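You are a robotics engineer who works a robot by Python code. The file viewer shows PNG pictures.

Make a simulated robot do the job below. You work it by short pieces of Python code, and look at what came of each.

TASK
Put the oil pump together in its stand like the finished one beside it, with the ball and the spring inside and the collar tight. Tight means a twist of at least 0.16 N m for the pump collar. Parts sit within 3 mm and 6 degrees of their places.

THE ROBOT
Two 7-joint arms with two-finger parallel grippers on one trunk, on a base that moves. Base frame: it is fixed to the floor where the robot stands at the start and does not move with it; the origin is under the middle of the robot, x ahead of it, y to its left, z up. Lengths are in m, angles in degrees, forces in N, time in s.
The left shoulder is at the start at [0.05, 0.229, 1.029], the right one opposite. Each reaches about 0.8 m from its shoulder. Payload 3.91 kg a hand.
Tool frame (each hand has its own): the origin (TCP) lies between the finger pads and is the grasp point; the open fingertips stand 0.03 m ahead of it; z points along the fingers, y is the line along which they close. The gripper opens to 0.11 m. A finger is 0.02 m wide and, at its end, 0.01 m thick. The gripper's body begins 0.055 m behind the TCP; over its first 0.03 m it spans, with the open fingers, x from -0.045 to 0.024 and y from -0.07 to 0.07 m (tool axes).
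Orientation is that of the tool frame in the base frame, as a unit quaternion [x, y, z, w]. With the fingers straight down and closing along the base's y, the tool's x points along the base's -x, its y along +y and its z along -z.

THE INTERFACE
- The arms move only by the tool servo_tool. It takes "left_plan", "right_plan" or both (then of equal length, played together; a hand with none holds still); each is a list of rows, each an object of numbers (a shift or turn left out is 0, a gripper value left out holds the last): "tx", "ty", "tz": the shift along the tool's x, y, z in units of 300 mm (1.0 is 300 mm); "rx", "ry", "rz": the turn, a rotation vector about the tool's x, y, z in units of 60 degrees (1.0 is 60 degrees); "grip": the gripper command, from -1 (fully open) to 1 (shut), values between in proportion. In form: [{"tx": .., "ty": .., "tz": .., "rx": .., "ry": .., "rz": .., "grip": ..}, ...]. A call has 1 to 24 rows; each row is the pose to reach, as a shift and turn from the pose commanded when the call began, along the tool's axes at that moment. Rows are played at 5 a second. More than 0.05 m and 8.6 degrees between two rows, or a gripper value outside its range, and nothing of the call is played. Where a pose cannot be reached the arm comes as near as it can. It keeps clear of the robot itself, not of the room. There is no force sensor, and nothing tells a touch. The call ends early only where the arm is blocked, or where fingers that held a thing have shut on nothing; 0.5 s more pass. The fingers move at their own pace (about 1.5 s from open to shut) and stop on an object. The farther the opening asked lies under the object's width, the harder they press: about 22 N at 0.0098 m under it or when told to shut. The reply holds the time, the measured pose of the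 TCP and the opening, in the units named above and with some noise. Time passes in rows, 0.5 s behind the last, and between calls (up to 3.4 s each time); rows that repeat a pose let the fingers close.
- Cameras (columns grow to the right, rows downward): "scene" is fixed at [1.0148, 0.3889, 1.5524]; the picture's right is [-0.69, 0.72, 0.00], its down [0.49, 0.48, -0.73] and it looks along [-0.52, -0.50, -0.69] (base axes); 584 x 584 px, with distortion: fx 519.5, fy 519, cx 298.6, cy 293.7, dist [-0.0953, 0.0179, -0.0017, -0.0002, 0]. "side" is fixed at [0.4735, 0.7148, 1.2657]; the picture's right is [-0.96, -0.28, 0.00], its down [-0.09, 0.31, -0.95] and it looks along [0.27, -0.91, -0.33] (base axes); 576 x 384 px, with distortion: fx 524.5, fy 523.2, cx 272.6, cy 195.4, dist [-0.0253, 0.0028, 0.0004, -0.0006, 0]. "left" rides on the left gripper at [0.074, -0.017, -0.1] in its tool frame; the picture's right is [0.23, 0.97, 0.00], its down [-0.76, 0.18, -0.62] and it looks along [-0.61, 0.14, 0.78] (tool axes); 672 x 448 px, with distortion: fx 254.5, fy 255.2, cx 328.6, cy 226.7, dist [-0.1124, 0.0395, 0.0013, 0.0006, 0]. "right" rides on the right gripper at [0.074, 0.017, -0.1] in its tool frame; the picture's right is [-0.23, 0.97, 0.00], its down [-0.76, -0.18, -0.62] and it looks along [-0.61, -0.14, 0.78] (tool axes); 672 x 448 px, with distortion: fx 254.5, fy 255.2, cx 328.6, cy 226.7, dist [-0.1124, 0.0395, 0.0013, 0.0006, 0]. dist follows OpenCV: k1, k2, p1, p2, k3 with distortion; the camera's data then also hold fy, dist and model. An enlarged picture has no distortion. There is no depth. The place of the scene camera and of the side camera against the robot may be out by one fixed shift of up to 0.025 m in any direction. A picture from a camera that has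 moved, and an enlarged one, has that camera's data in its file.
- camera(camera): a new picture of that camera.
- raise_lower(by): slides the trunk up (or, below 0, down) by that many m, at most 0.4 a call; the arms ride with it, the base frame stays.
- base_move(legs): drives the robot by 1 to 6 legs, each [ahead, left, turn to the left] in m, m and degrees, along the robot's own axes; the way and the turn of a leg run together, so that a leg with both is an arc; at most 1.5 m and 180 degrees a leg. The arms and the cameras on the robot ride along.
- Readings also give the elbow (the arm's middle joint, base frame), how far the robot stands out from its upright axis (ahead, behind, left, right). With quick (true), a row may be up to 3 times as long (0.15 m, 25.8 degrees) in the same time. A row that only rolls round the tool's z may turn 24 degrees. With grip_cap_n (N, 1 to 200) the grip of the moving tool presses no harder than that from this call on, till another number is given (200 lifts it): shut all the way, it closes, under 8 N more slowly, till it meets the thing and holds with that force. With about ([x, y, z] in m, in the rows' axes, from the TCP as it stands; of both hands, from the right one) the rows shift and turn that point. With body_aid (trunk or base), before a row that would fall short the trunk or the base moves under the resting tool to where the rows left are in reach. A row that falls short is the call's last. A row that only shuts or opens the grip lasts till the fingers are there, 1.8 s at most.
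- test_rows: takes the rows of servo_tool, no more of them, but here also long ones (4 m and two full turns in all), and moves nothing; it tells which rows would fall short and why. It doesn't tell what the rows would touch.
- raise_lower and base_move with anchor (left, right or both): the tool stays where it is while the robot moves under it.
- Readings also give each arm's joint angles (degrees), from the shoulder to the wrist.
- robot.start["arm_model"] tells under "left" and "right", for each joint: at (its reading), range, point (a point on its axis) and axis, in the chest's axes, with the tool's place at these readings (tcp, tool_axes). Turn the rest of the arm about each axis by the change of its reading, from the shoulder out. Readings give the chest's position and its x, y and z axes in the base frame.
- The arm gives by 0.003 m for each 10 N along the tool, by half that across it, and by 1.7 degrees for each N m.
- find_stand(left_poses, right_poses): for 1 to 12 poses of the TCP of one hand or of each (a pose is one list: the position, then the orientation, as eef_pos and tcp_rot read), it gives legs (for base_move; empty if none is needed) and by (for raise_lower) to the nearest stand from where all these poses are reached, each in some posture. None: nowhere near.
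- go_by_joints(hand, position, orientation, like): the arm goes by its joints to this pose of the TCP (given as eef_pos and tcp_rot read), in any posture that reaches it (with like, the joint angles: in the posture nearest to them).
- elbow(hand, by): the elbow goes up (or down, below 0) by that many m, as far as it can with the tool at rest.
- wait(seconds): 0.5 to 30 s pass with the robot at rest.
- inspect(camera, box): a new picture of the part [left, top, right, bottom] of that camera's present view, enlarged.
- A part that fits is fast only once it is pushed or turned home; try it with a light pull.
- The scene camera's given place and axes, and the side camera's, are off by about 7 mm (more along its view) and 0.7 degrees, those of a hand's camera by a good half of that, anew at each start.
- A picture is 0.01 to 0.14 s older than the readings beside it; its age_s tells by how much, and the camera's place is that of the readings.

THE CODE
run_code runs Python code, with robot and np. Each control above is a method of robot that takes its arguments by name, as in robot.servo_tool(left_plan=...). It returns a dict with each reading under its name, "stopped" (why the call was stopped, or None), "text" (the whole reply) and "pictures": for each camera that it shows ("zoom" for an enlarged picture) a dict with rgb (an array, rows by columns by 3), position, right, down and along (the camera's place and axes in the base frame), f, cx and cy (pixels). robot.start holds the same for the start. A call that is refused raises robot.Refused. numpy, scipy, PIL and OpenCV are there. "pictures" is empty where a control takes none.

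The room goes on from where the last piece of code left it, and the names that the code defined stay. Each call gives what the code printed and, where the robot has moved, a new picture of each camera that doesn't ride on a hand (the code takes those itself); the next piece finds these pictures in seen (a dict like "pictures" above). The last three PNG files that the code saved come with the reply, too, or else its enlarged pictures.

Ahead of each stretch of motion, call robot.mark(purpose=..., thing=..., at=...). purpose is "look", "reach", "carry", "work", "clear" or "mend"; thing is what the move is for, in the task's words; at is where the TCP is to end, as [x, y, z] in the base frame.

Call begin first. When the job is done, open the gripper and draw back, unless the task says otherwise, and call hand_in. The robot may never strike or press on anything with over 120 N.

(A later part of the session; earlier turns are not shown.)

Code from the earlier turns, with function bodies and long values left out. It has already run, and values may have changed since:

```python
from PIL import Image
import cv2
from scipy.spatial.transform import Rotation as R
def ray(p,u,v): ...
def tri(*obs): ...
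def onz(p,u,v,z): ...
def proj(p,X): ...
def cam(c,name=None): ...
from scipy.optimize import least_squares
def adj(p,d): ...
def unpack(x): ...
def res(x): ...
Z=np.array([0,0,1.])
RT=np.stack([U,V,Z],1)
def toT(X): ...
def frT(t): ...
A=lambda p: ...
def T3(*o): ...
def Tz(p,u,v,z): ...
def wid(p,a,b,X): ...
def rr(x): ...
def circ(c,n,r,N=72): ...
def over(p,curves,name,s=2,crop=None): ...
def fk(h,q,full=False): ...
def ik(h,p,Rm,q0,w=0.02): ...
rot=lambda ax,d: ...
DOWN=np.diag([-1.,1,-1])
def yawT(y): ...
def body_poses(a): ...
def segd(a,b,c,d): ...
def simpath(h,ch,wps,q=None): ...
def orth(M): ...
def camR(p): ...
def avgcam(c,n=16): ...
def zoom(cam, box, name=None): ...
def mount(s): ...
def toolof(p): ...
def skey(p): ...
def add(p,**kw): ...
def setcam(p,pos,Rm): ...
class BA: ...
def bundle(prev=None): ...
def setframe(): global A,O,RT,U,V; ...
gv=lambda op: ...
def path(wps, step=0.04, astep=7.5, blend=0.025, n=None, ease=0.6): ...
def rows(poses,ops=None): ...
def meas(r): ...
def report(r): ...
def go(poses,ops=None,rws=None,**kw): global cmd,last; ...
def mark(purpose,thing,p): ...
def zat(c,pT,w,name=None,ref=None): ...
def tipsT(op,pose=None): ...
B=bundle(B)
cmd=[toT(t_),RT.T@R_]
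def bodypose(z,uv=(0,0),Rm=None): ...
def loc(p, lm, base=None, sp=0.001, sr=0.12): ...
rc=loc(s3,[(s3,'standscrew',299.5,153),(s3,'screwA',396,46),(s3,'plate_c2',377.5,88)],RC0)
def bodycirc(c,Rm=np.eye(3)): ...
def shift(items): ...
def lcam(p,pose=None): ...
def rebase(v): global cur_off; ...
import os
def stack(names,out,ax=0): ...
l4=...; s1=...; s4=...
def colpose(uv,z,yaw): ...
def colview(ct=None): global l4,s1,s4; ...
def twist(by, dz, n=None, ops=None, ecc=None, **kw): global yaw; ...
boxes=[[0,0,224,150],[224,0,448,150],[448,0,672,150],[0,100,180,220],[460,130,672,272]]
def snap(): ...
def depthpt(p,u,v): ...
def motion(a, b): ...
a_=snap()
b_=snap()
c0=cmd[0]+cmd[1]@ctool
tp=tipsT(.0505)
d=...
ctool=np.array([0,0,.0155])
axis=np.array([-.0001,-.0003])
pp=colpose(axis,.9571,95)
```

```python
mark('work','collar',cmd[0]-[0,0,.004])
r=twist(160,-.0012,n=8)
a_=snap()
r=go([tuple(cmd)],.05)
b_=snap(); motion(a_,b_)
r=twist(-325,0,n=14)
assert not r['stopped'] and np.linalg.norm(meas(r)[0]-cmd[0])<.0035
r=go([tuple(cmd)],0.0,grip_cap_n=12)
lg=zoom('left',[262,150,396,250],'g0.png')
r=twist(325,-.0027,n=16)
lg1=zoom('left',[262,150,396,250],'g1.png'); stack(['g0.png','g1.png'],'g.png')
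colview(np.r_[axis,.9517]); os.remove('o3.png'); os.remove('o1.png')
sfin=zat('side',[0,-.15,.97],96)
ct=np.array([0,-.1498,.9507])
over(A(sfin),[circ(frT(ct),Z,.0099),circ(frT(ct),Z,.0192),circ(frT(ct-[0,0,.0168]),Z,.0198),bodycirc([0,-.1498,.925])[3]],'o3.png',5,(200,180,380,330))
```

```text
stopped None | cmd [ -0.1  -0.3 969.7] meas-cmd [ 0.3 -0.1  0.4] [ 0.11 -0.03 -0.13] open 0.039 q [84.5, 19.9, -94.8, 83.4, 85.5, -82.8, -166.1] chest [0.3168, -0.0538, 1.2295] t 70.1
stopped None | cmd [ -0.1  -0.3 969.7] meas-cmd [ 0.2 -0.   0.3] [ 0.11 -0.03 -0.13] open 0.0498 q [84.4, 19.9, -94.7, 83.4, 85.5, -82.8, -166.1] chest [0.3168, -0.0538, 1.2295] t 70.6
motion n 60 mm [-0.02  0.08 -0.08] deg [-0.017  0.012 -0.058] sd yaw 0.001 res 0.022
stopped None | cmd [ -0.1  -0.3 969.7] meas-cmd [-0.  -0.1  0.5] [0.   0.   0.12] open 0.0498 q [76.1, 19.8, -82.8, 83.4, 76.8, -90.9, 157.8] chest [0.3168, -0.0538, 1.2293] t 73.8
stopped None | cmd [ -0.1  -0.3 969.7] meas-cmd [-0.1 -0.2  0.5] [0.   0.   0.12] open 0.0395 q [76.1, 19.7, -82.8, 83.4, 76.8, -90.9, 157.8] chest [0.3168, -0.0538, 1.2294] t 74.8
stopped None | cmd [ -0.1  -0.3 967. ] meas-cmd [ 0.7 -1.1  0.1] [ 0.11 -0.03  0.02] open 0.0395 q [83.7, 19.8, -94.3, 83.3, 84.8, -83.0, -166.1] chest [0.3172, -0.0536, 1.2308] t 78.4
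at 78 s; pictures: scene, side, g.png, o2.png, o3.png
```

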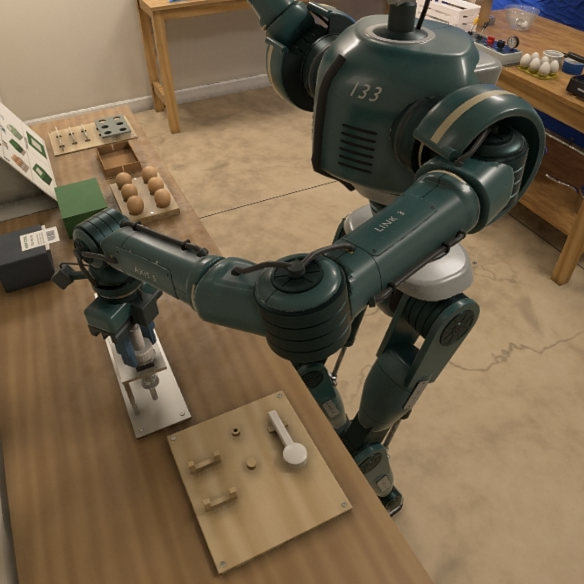

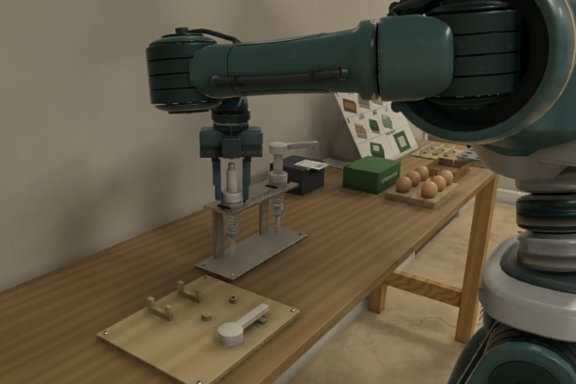

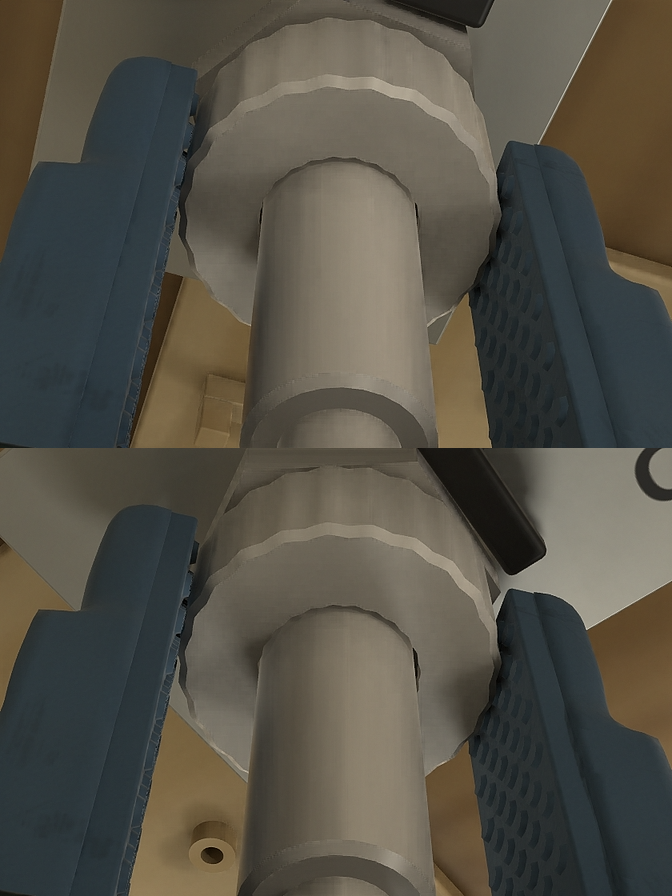

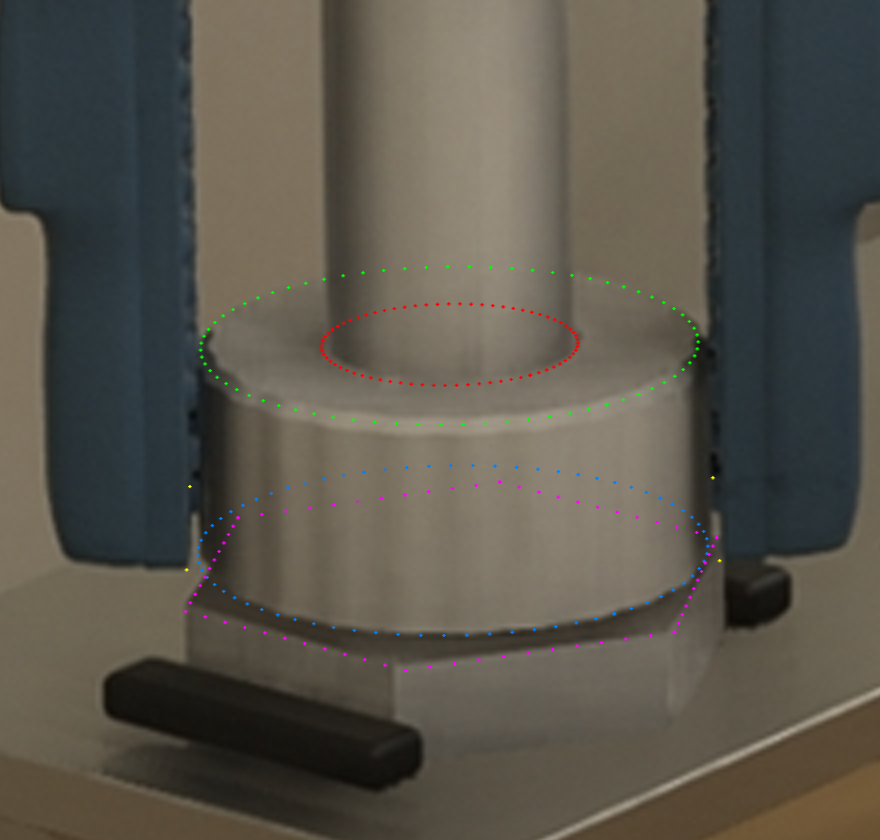

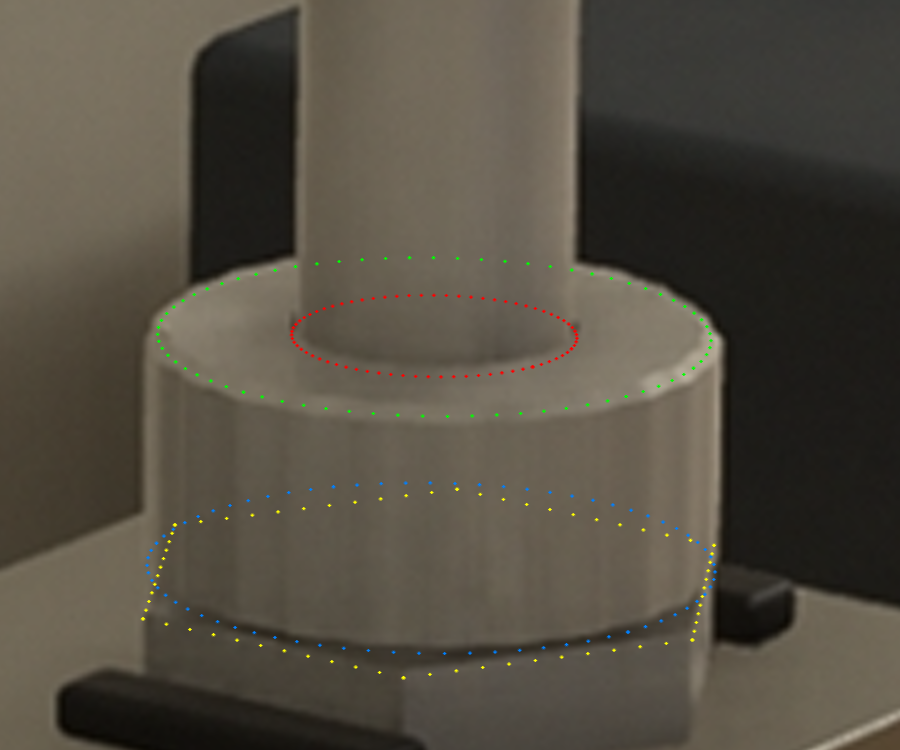

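```python
mark('work','collar',cmd[0]-[0,0,.001])
a_=snap()
r=go([tuple(cmd)],.05)
b_=snap(); motion(a_,b_)
r=twist(-207,0,n=9)
assert not r['stopped'] and np.linalg.norm(meas(r)[0]-cmd[0])<.0035
r=go([tuple(cmd)],0.0,grip_cap_n=9)
lg=zoom('left',[262,150,396,250],'g0.png')
r=twist(110,-.0009,n=7)
lg1=zoom('left',[262,150,396,250],'g1.png'); stack(['g0.png','g1.png'],'g.png')
colview(np.r_[axis,.9507]); os.remove('o3.png'); os.remove('o1.png')
```

```text
stopped None | cmd [ -0.1  -0.3 967. ] meas-cmd [ 0.6 -1.1  0. ] [0.03 0.11 0.02] open 0.0507 q [83.7, 19.8, -94.3, 83.3, 84.8, -83.0, -166.0] chest [0.3172, -0.0536, 1.2308] t 79.0
motion n 59 mm [-0.13  0.1  -0.15] deg [-0.024  0.024  0.068] sd yaw 0.002 res 0.023
stopped None | cmd [ -0.1  -0.3 967. ] meas-cmd [ 1.1 -0.9  0.2] [-0.23 -0.11  0.15] open 0.0507 q [79.7, 20.2, -88.4, 83.5, 80.6, -86.7, 40.5] chest [0.3174, -0.0528, 1.2304] t 81.3
stopped None | cmd [ -0.1  -0.3 967. ] meas-cmd [ 1.  -1.1  0.2] [-0.35 -0.1   0.15] open 0.04 q [79.7, 20.2, -88.4, 83.5, 80.6, -86.6, 40.6] chest [0.3174, -0.0529, 1.2304] t 82.3
stopped None | cmd [ -0.1  -0.3 966.1] meas-cmd [-0.   0.2  1.3] [-0.06  0.1  -0.26] open 0.0387 q [82.7, 19.9, -92.9, 83.1, 84.0, -83.9, -69.5] chest [0.3174, -0.0529, 1.2305] t 84.4
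at 84 s; pictures: scene, side, g.png, o2.png
```

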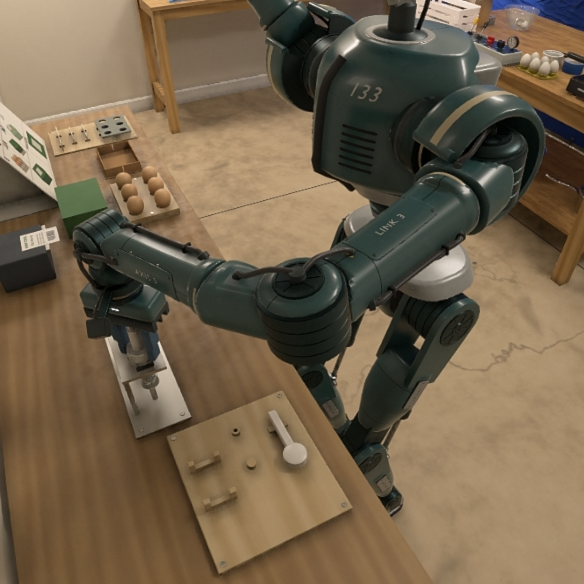

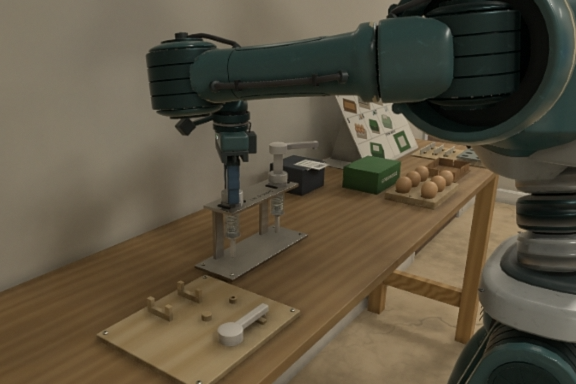

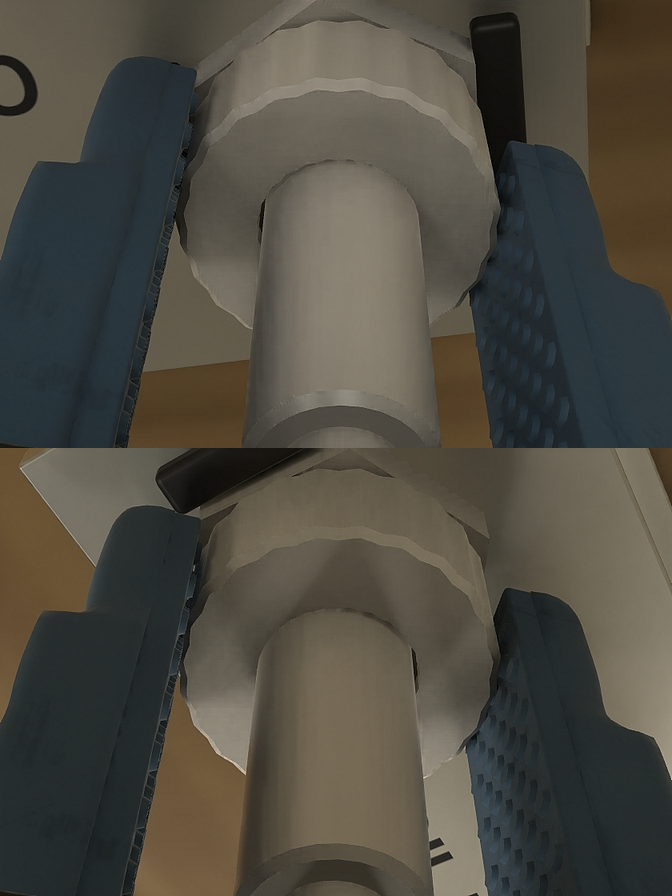

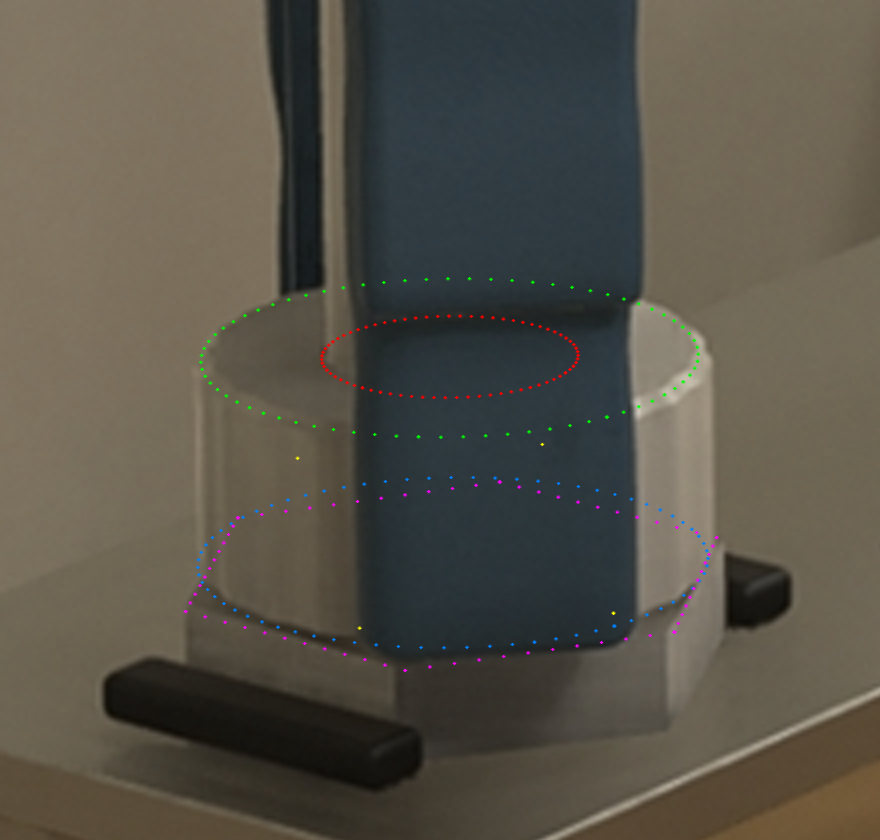

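```python
def motion2(a,b):
    # how far the hand's real step from a to b differs from the commanded one
    it=[]
    def prep(x):
        g=cv2.GaussianBlur(cv2.cvtColor(x['rgb'],cv2.COLOR_RGB2GRAY).astype(np.float32),(0,0),1.0); return np.log(g+8)
    def msk(x):
        rgb=cv2.GaussianBlur(x['rgb'],(0,0),2).astype(int); m=(cv2.dilate((rgb[...,2]>rgb[...,0]+4).astype(np.uint8),np.ones((45,45)))==0).astype(np.uint8)
        m[:24]=m[-24:]=0; m[:,:24]=m[:,-24:]=0; return m
    G=[prep(q) for q in b]; Mb=[msk(q) for q in b]
    for p in a:
        g0=prep(p); ev=cv2.cornerMinEigenVal(g0,7); f=cv2.goodFeaturesToTrack(g0,60,.01,10,mask=msk(p)&(ev>3e-4).astype(np.uint8),blockSize=7)
        if f is None: continue
        for x in f[:,0]:
            X=depthpt(p,*x)
            if X is None: continue
            for q,g1,m in zip(b,G,Mb):
                y=proj(q,X)[0]; yi=np.round(y).astype(int)
                if not(0<=yi[0]<672 and 0<=yi[1]<448 and m[yi[1],yi[0]]): continue
                sq=X+.003*np.array([[1,1,0],[1,-1,0],[-1,-1,0],[-1,1,0]])
                H=cv2.getPerspectiveTransform(proj(p,sq).astype(np.float32),(proj(q,sq)-yi+12).astype(np.float32))
                tpl=cv2.warpPerspective(g0,H,(25,25),flags=cv2.INTER_CUBIC)
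                c=cv2.matchTemplate(g1[yi[1]-22:yi[1]+23,yi[0]-22:yi[0]+23],tpl,cv2.TM_CCOEFF_NORMED); j,i=np.unravel_index(c.argmax(),c.shape)
                if c.max()<.9 or min(i,j)==0 or max(i,j)==20: continue
                gx=np.array([c[j,i+1]-c[j,i-1],c[j+1,i]-c[j-1,i]])/2; xy=(c[j+1,i+1]+c[j-1,i-1]-c[j+1,i-1]-c[j-1,i+1])/4
                dd=-np.linalg.solve([[c[j,i+1]+c[j,i-1]-2*c[j,i],xy],[xy,c[j+1,i]+c[j-1,i]-2*c[j,i]]],gx)
                it.append((q,X,y+[i-10,j-10]+np.clip(dd,-1,1)))
    c=frT(cmd[0])
    def f(x):
        Rm=R.from_rotvec(x[3:]).as_matrix()
        return np.concatenate([proj(p,c+Rm.T@(X-c-x[:3]))[0]-y for p,X,y in it])
    s=least_squares(f,np.zeros(6),loss='soft_l1',f_scale=.2,x_scale=.001); s=least_squares(f,s.x,loss='cauchy',f_scale=.2,x_scale=.001)
    print('step error n',len(it),'mm',np.round(s.x[:3]@RT*1000,2),'deg',np.round(np.degrees(s.x[3:]@RT),3),'res',round(np.median(np.abs(s.fun)),3))
    return np.degrees(s.x[5])
def flute(p):
    q=lcam(p,[np.zeros(3),DOWN]); g=cv2.cvtColor(p['rgb'],cv2.COLOR_RGB2GRAY).astype(np.float32)
    th=np.radians(np.arange(133,253,.25)); rs=np.arange(.016,.0225,.00005)
    X=np.stack([np.outer(rs,np.cos(th)),np.outer(rs,np.sin(th)),np.full((len(rs),len(th)),-.0155)],-1)
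    uv=proj(q,frT(X.reshape(-1,3))).reshape(len(rs),len(th),2).astype(np.float32)
    im=cv2.remap(g,uv[...,0],uv[...,1],cv2.INTER_CUBIC); return np.clip((im-im.mean())/im.std()*45+128,0,255).astype(np.uint8)
fl=[flute(lg),flute(lg1)]
a_=snap(); mark('work','collar',cmd[0])
r=twist(6,-.00005,n=2)
b_=snap(); lag=[motion2(a_,b_)]; a_=b_
fl.append(flute(zoom('left',[262,150,396,250])))
Image.fromarray(cv2.resize(np.concatenate(fl),None,fx=2,fy=1.5)).save('fl.png')
```

```text
stopped None | cmd [ -0.1  -0.3 966. ] meas-cmd [0.  0.3 1.4] [-0.21  0.14  0.46] open 0.0387 q [82.7, 19.9, -92.8, 83.1, 83.9, -83.9, -74.8] chest [0.3174, -0.0529, 1.2305] t 85.1
step error n 75 mm [ 0.09 -0.04 -0.28] deg [0.015 0.021 0.857] res 0.45
at 85 s; pictures: scene, side, fl.png
```

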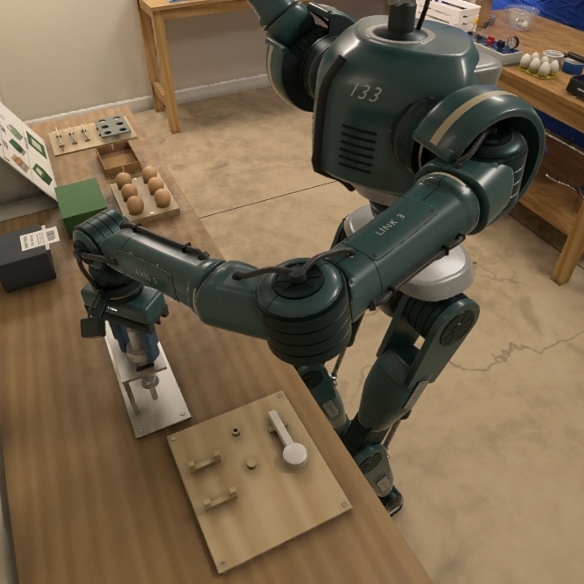

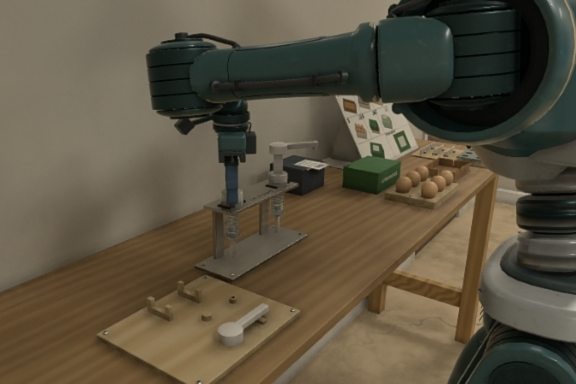

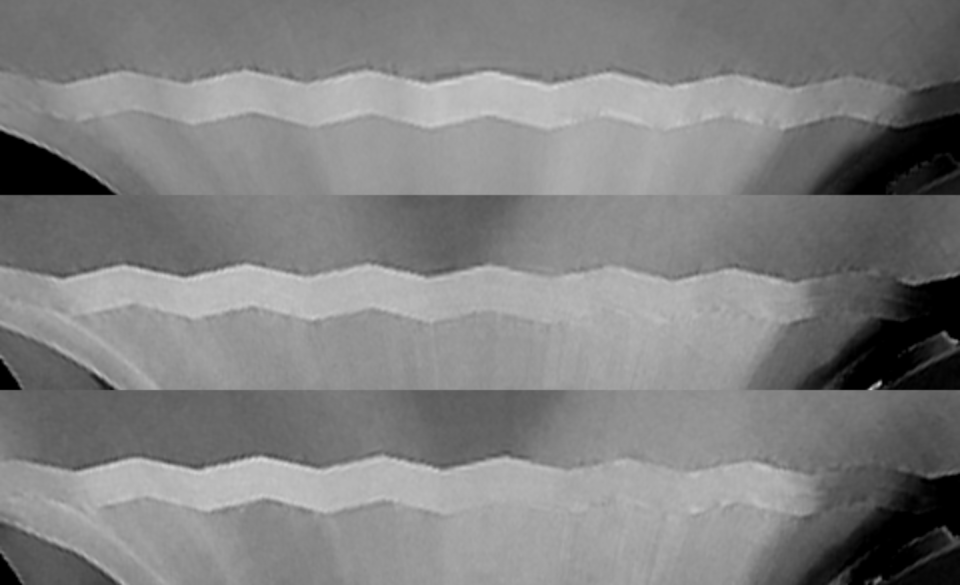

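```python
colview(np.r_[axis,.9507]); os.remove('o1.png')
sf2=zat('scene',[0,-.15,.955],97)
ct=np.array([0,-.1498,.9507])
over(A(sf2),[circ(frT(ct),Z,.0099),circ(frT(ct),Z,.0192),circ(frT(ct-[0,0,.0168]),Z,.0198),bodycirc([0,-.1498,.925])[3]],'o4.png',3,(130,170,480,450))
```

```text
at 85 s; pictures: o2.png, o3.png, o4.png
```

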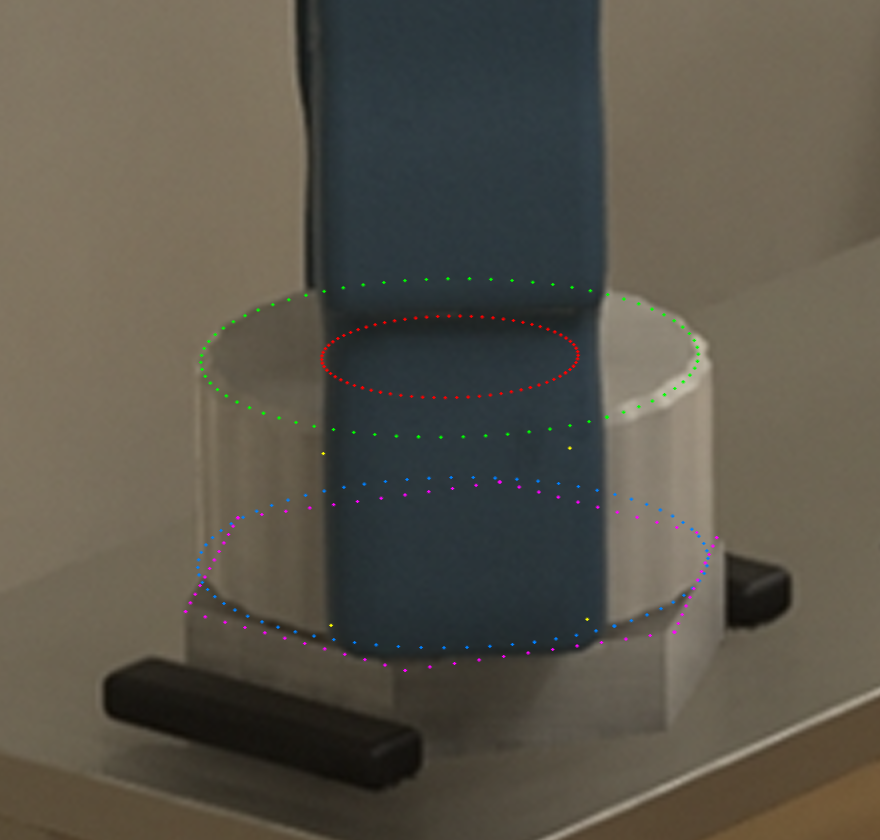

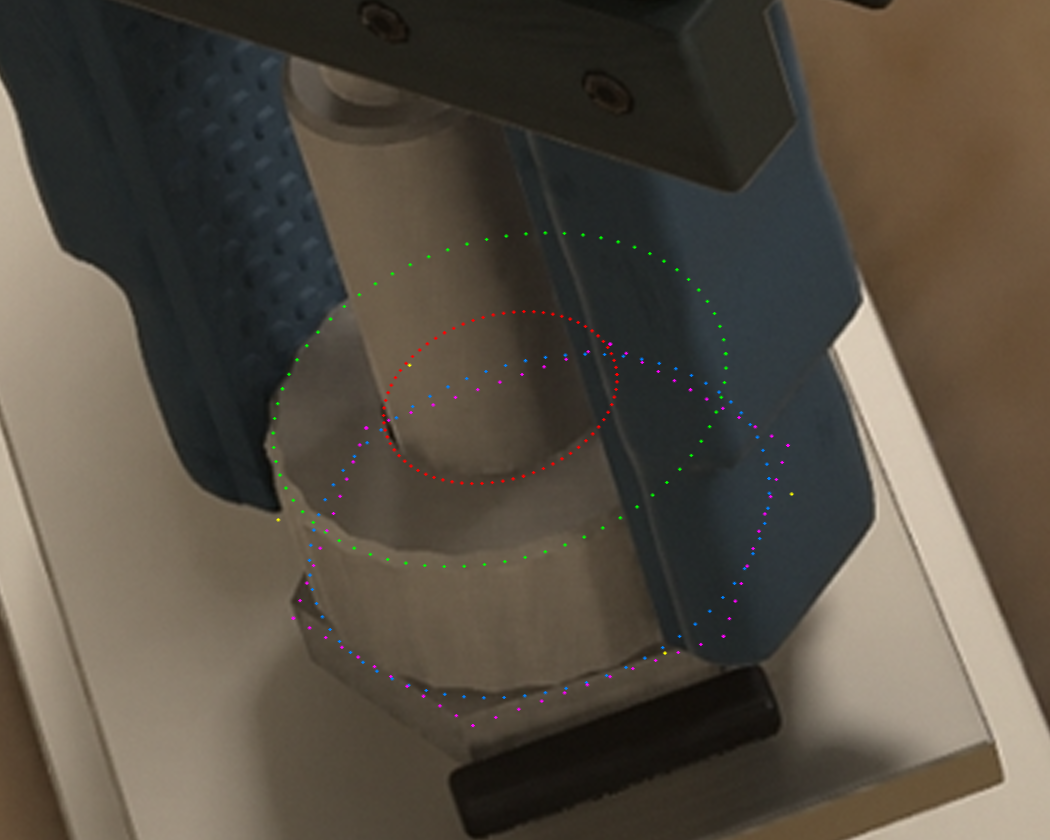

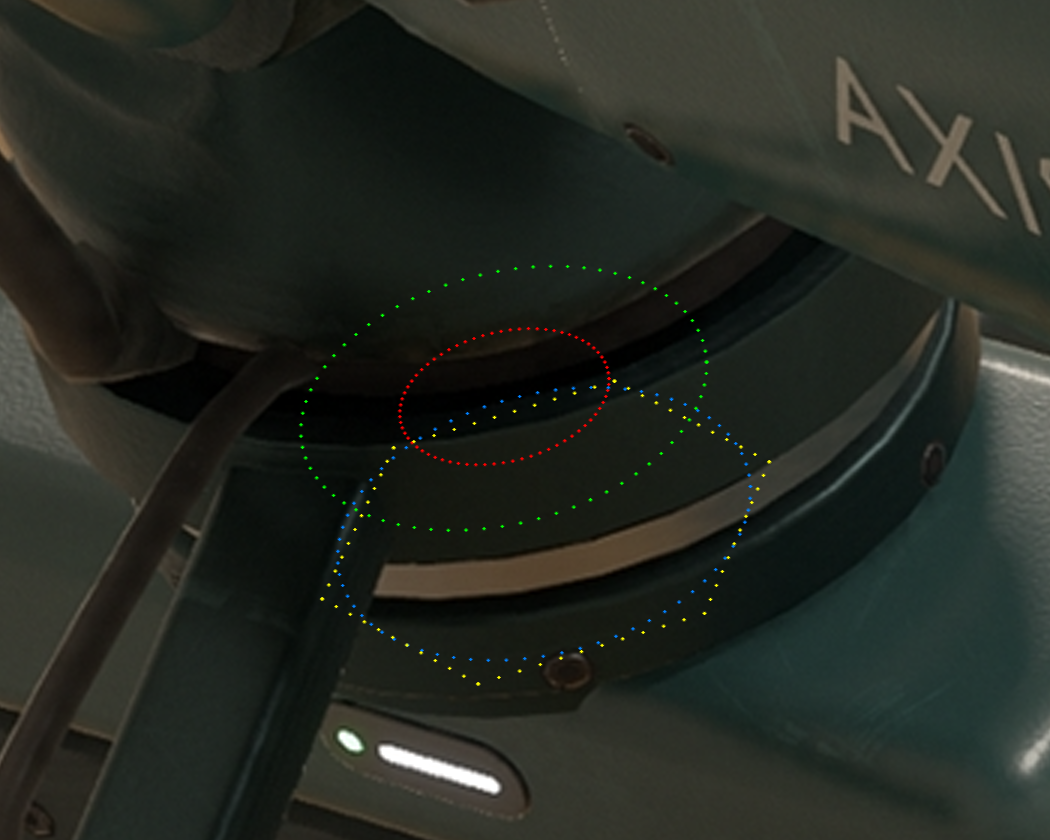

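```python
a_=snap(); s1a=s1; s4a=s4
mark('clear','collar',cmd[0])
r=go([tuple(cmd)],.053)
b_=snap(); motion(a_,b_); motion2(a_,b_)
fl.append(flute(zoom('left',[262,150,396,250])))
Image.fromarray(cv2.resize(np.concatenate(fl[1:]),None,fx=2,fy=1.5)).save('fl.png')
colview(np.r_[axis,.9507]); os.remove('o1.png')
```

```text
stopped None | cmd [ -0.1  -0.3 966. ] meas-cmd [-0.   0.2  1.3] [-0.11  0.2  -0.01] open 0.0535 q [82.7, 19.9, -92.8, 83.1, 83.9, -83.9, -75.3] chest [0.3174, -0.0529, 1.2305] t 85.6
motion n 51 mm [-0.2  -0.02  0.07] deg [-0.005 -0.055 -0.653] sd yaw 0.014 res 0.176
step error n 101 mm [-0.13  0.02  0.03] deg [-0.009 -0.031 -0.652] res 0.298
at 86 s; pictures: scene, side, fl.png, o2.png, o3.png
```

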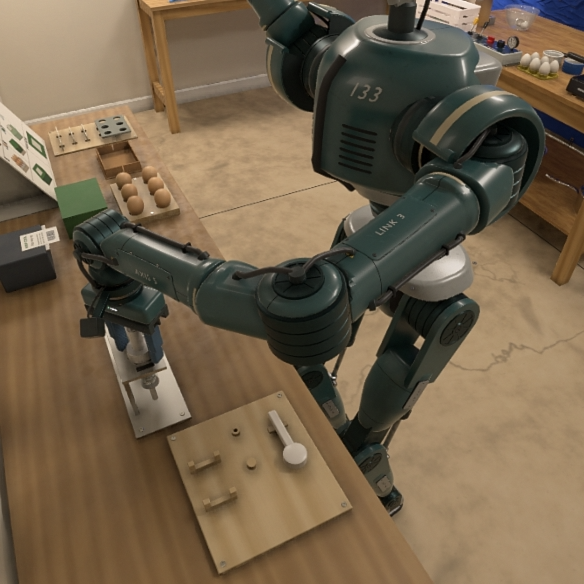

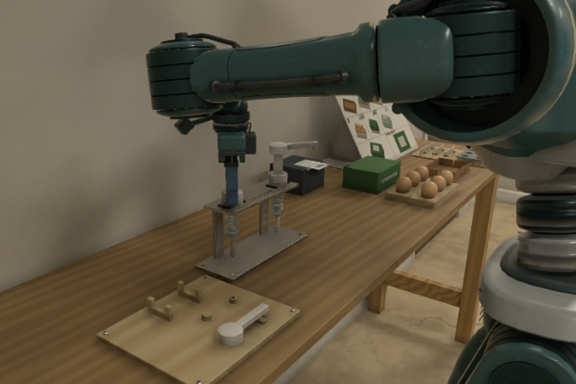

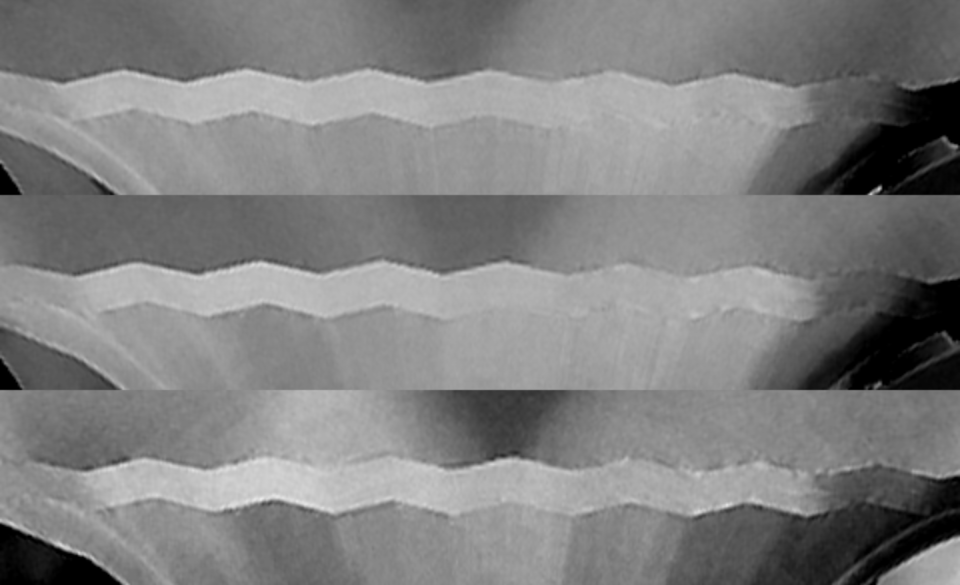

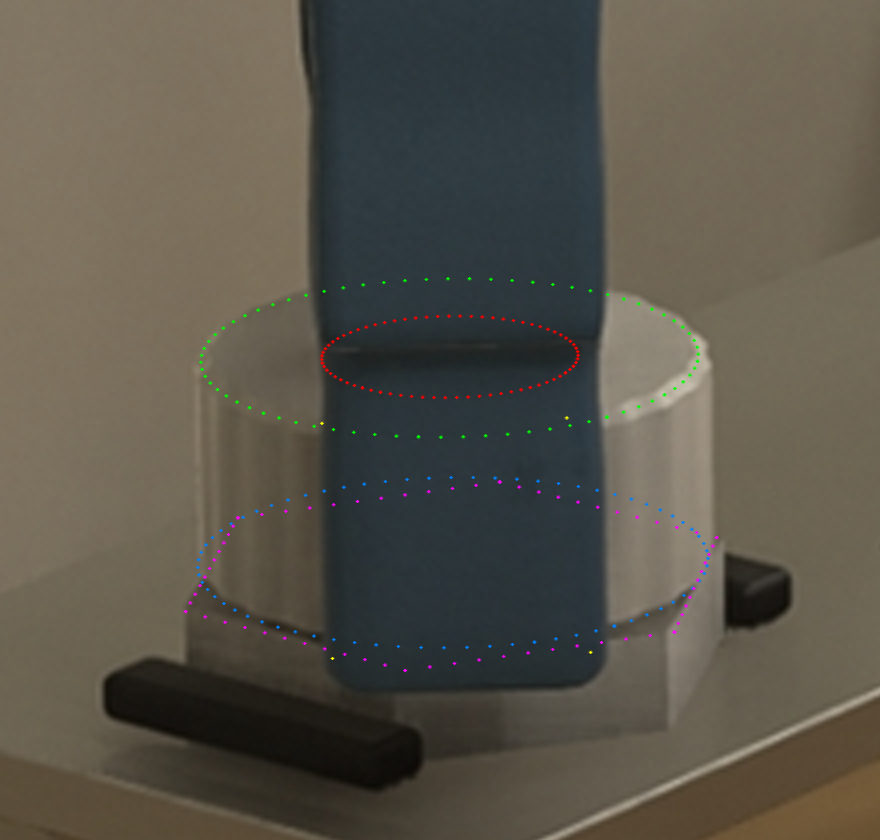

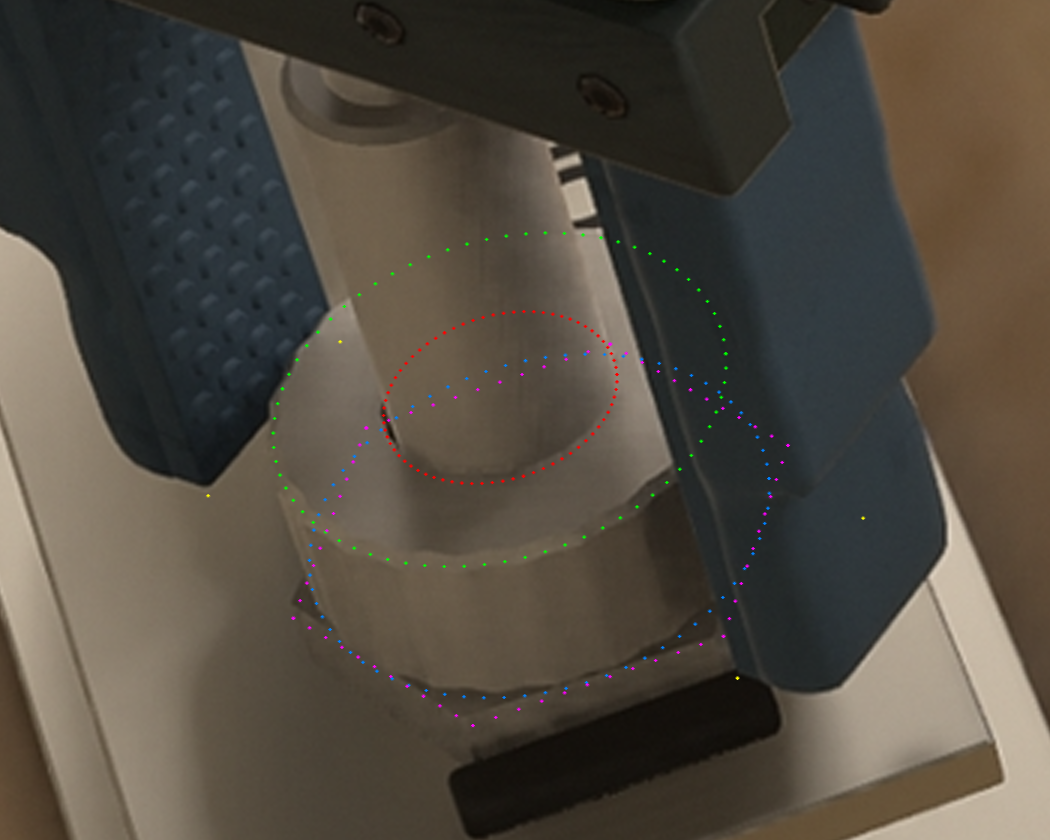

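```python
hd=np.array([-.1644,.2044,.8262]); gh=np.array([hd[0],hd[1],.8425]); Yh=yawT(-90)
rebase(gh[1])
ps=path([(np.array([0,0,1.058]),cmd[1]),(gh+[0,0,.11],yawT(-97)),(gh+[0,0,.024],Yh)],blend=.02)
t=robot.test_rows(left_plan=rows(ps))['text']; print(len(ps),t)
for p,_ in ps[:6]: print(np.round(p*1000))
assert t=='every row is in reach' and all(p[2]>1.041 or np.hypot(*p[:2])<.005 or np.hypot(*p[:2])>.055 for p,_ in ps)
mark('reach','pump head',gh)
r=go(ps)
s4=zat('side',hd,96); l4=zoom('left',[235,110,425,250]); s1=zat('scene',hd,97)
spl=frT(np.linspace(hd,hd+[0,-.088,0],30))
cs=[circ(frT(hd),Z,.0185),circ(frT(hd-[0,0,.0167]),Z,.0185),frT(tipsT(r['left_opening'])),spl]
over(lcam(l4),cs,'o1.png',2); over(A(s4),cs,'o2.png',2); over(A(s1),cs,'o3.png',2)
```

```text
14 every row is in reach
[  0.  -1. 986.]
[   0.   -0. 1018.]
[  -2.    2. 1052.]
[ -21.   27. 1044.]
[ -44.   54. 1030.]
[ -66.   82. 1016.]
stopped None | cmd [-164.4  204.4  866.5] meas-cmd [0.2 1.3 2. ] [ 0.   0.  -0.2] open 0.0535 q [67.4, 65.0, -100.1, 122.1, 64.6, -70.1, -27.6] chest [0.3174, -0.0529, 1.2302] t 88.9
at 89 s; pictures: scene, side, o1.png, o2.png, o3.png
```

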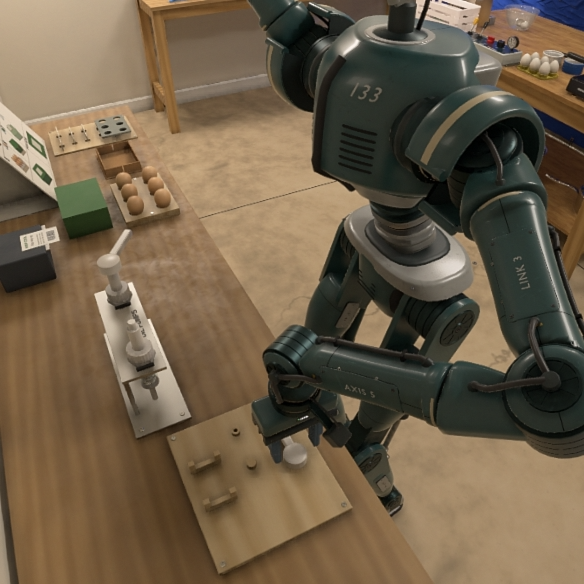

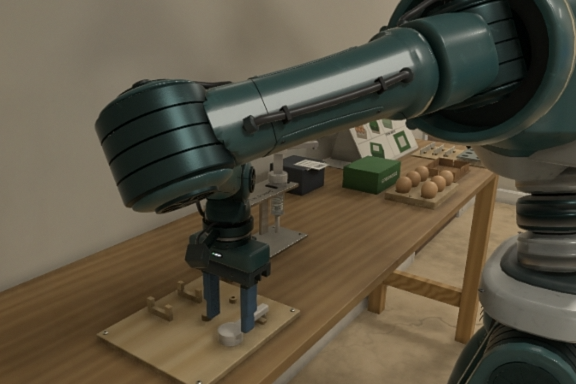

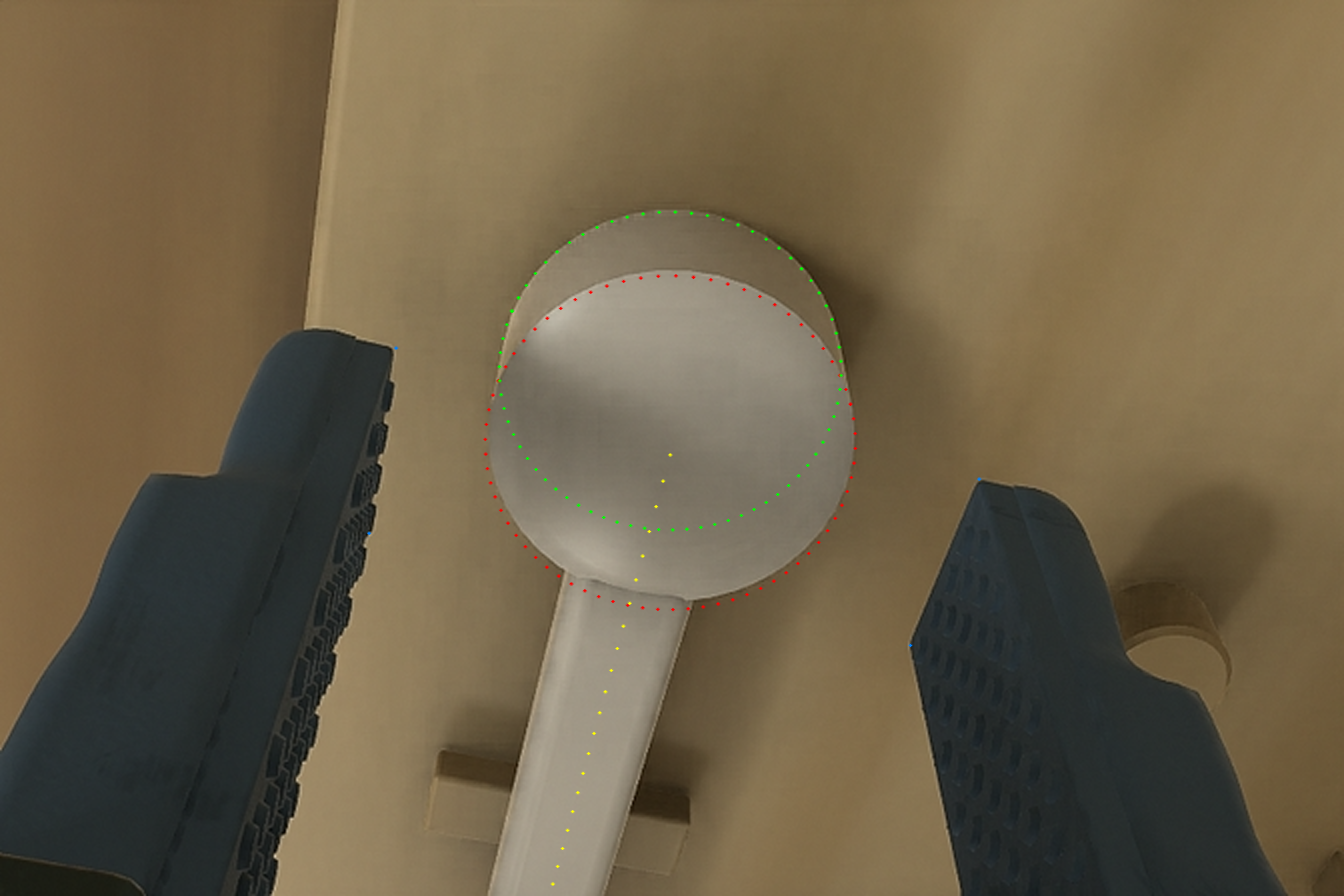

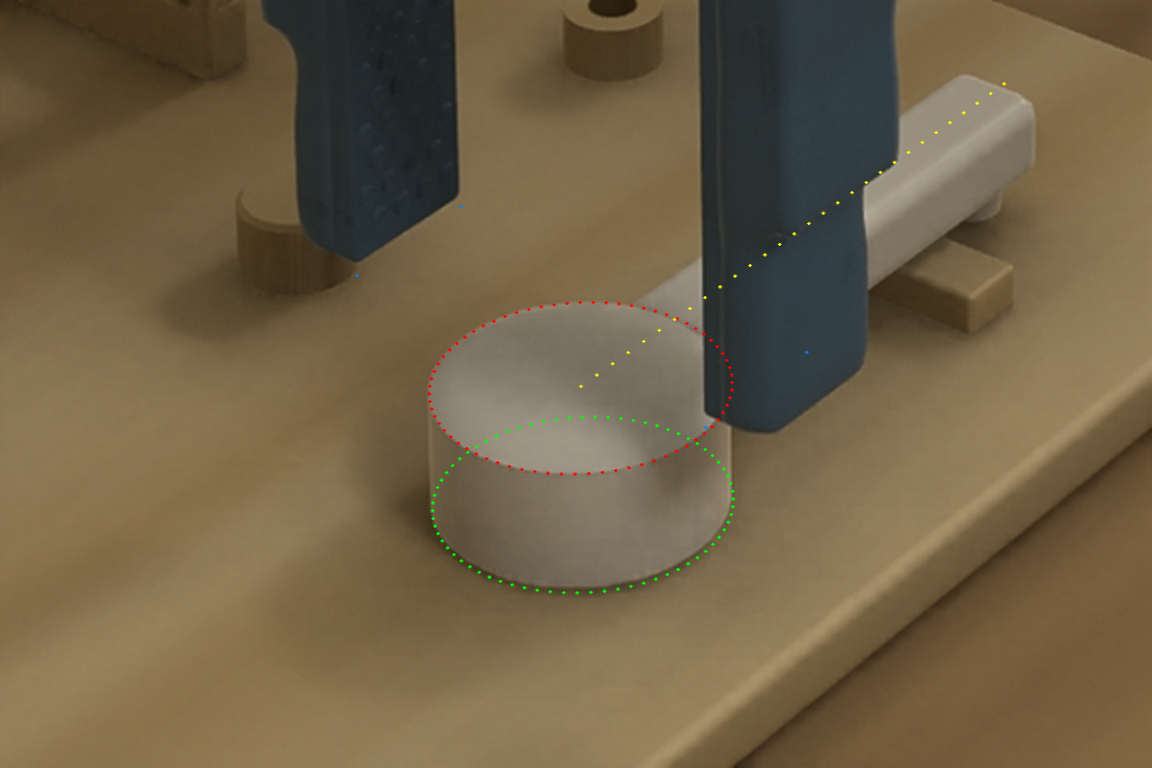

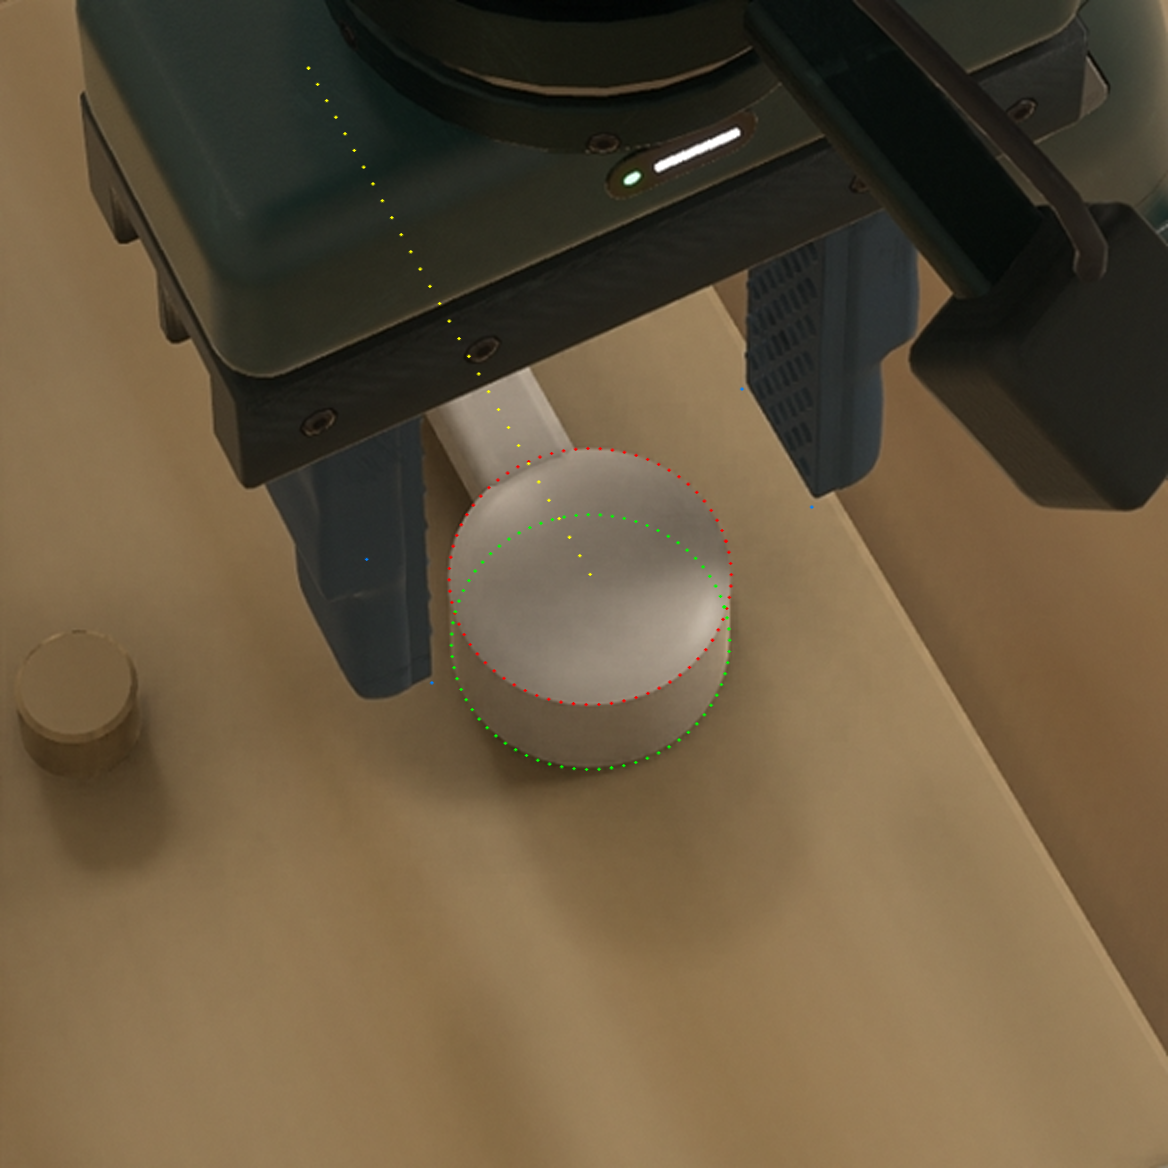

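```python
tp=tipsT(.0537)
d=shift([(A(s4),tp[2],-1/2,-12/2),(A(s4),tp[3],-1/2,-12/2),(A(s1),tp[0],5/2,-9/2),(A(s1),tp[2],0,-7/2),(lcam(l4),hd,-.5/2,7/2)])
assert np.linalg.norm(d)<.003
cmd[0]=cmd[0]+d
Rc,_=cam('right'); Rc['cam']='right'
s3=zoom('right',[330,92,452,175]); s5=zat('scene',[-.02,-.18,1.0],97); s6=zat('scene',[0,0,.97],97)
fh=np.array([0,-.1498,1.0115]); 
def spout(c,az): 
    dv=np.array([-np.sin(np.radians(az)),-np.cos(np.radians(az)),0]); n=np.cross(dv,Z)*.0052
    return frT(np.r_[np.linspace(c+n,c+n+.087*dv,25),np.linspace(c-n,c-n+.087*dv,25)])
cs=[circ(frT(fh),Z,.0185),circ(frT(fh-[0,0,.0161]),Z,.0185),spout(fh,35),circ(frT([-.0001,-.0003,1.0056]),Z,.005,30),circ(frT([-.0001,-.0003,.9509]),Z,.0192),np.array([B.P[k] for k in ('sB','sC','sD','screwA','plate_c1','plate_c2','plate_c3')])]
over(setcam(s3,*rc),cs,'o1.png',2); over(A(s5),cs,'o2.png',2); over(A(s6),cs,'o3.png',3,(150,130,450,480))
```

```text
shift [-0.19  0.26  2.01] [ 0.1 -0.4  0.2 -0.3 -1.2  0.9  1.   0.  -0.4 -0. ]
at 89 s; pictures: o1.png, o2.png, o3.png
```

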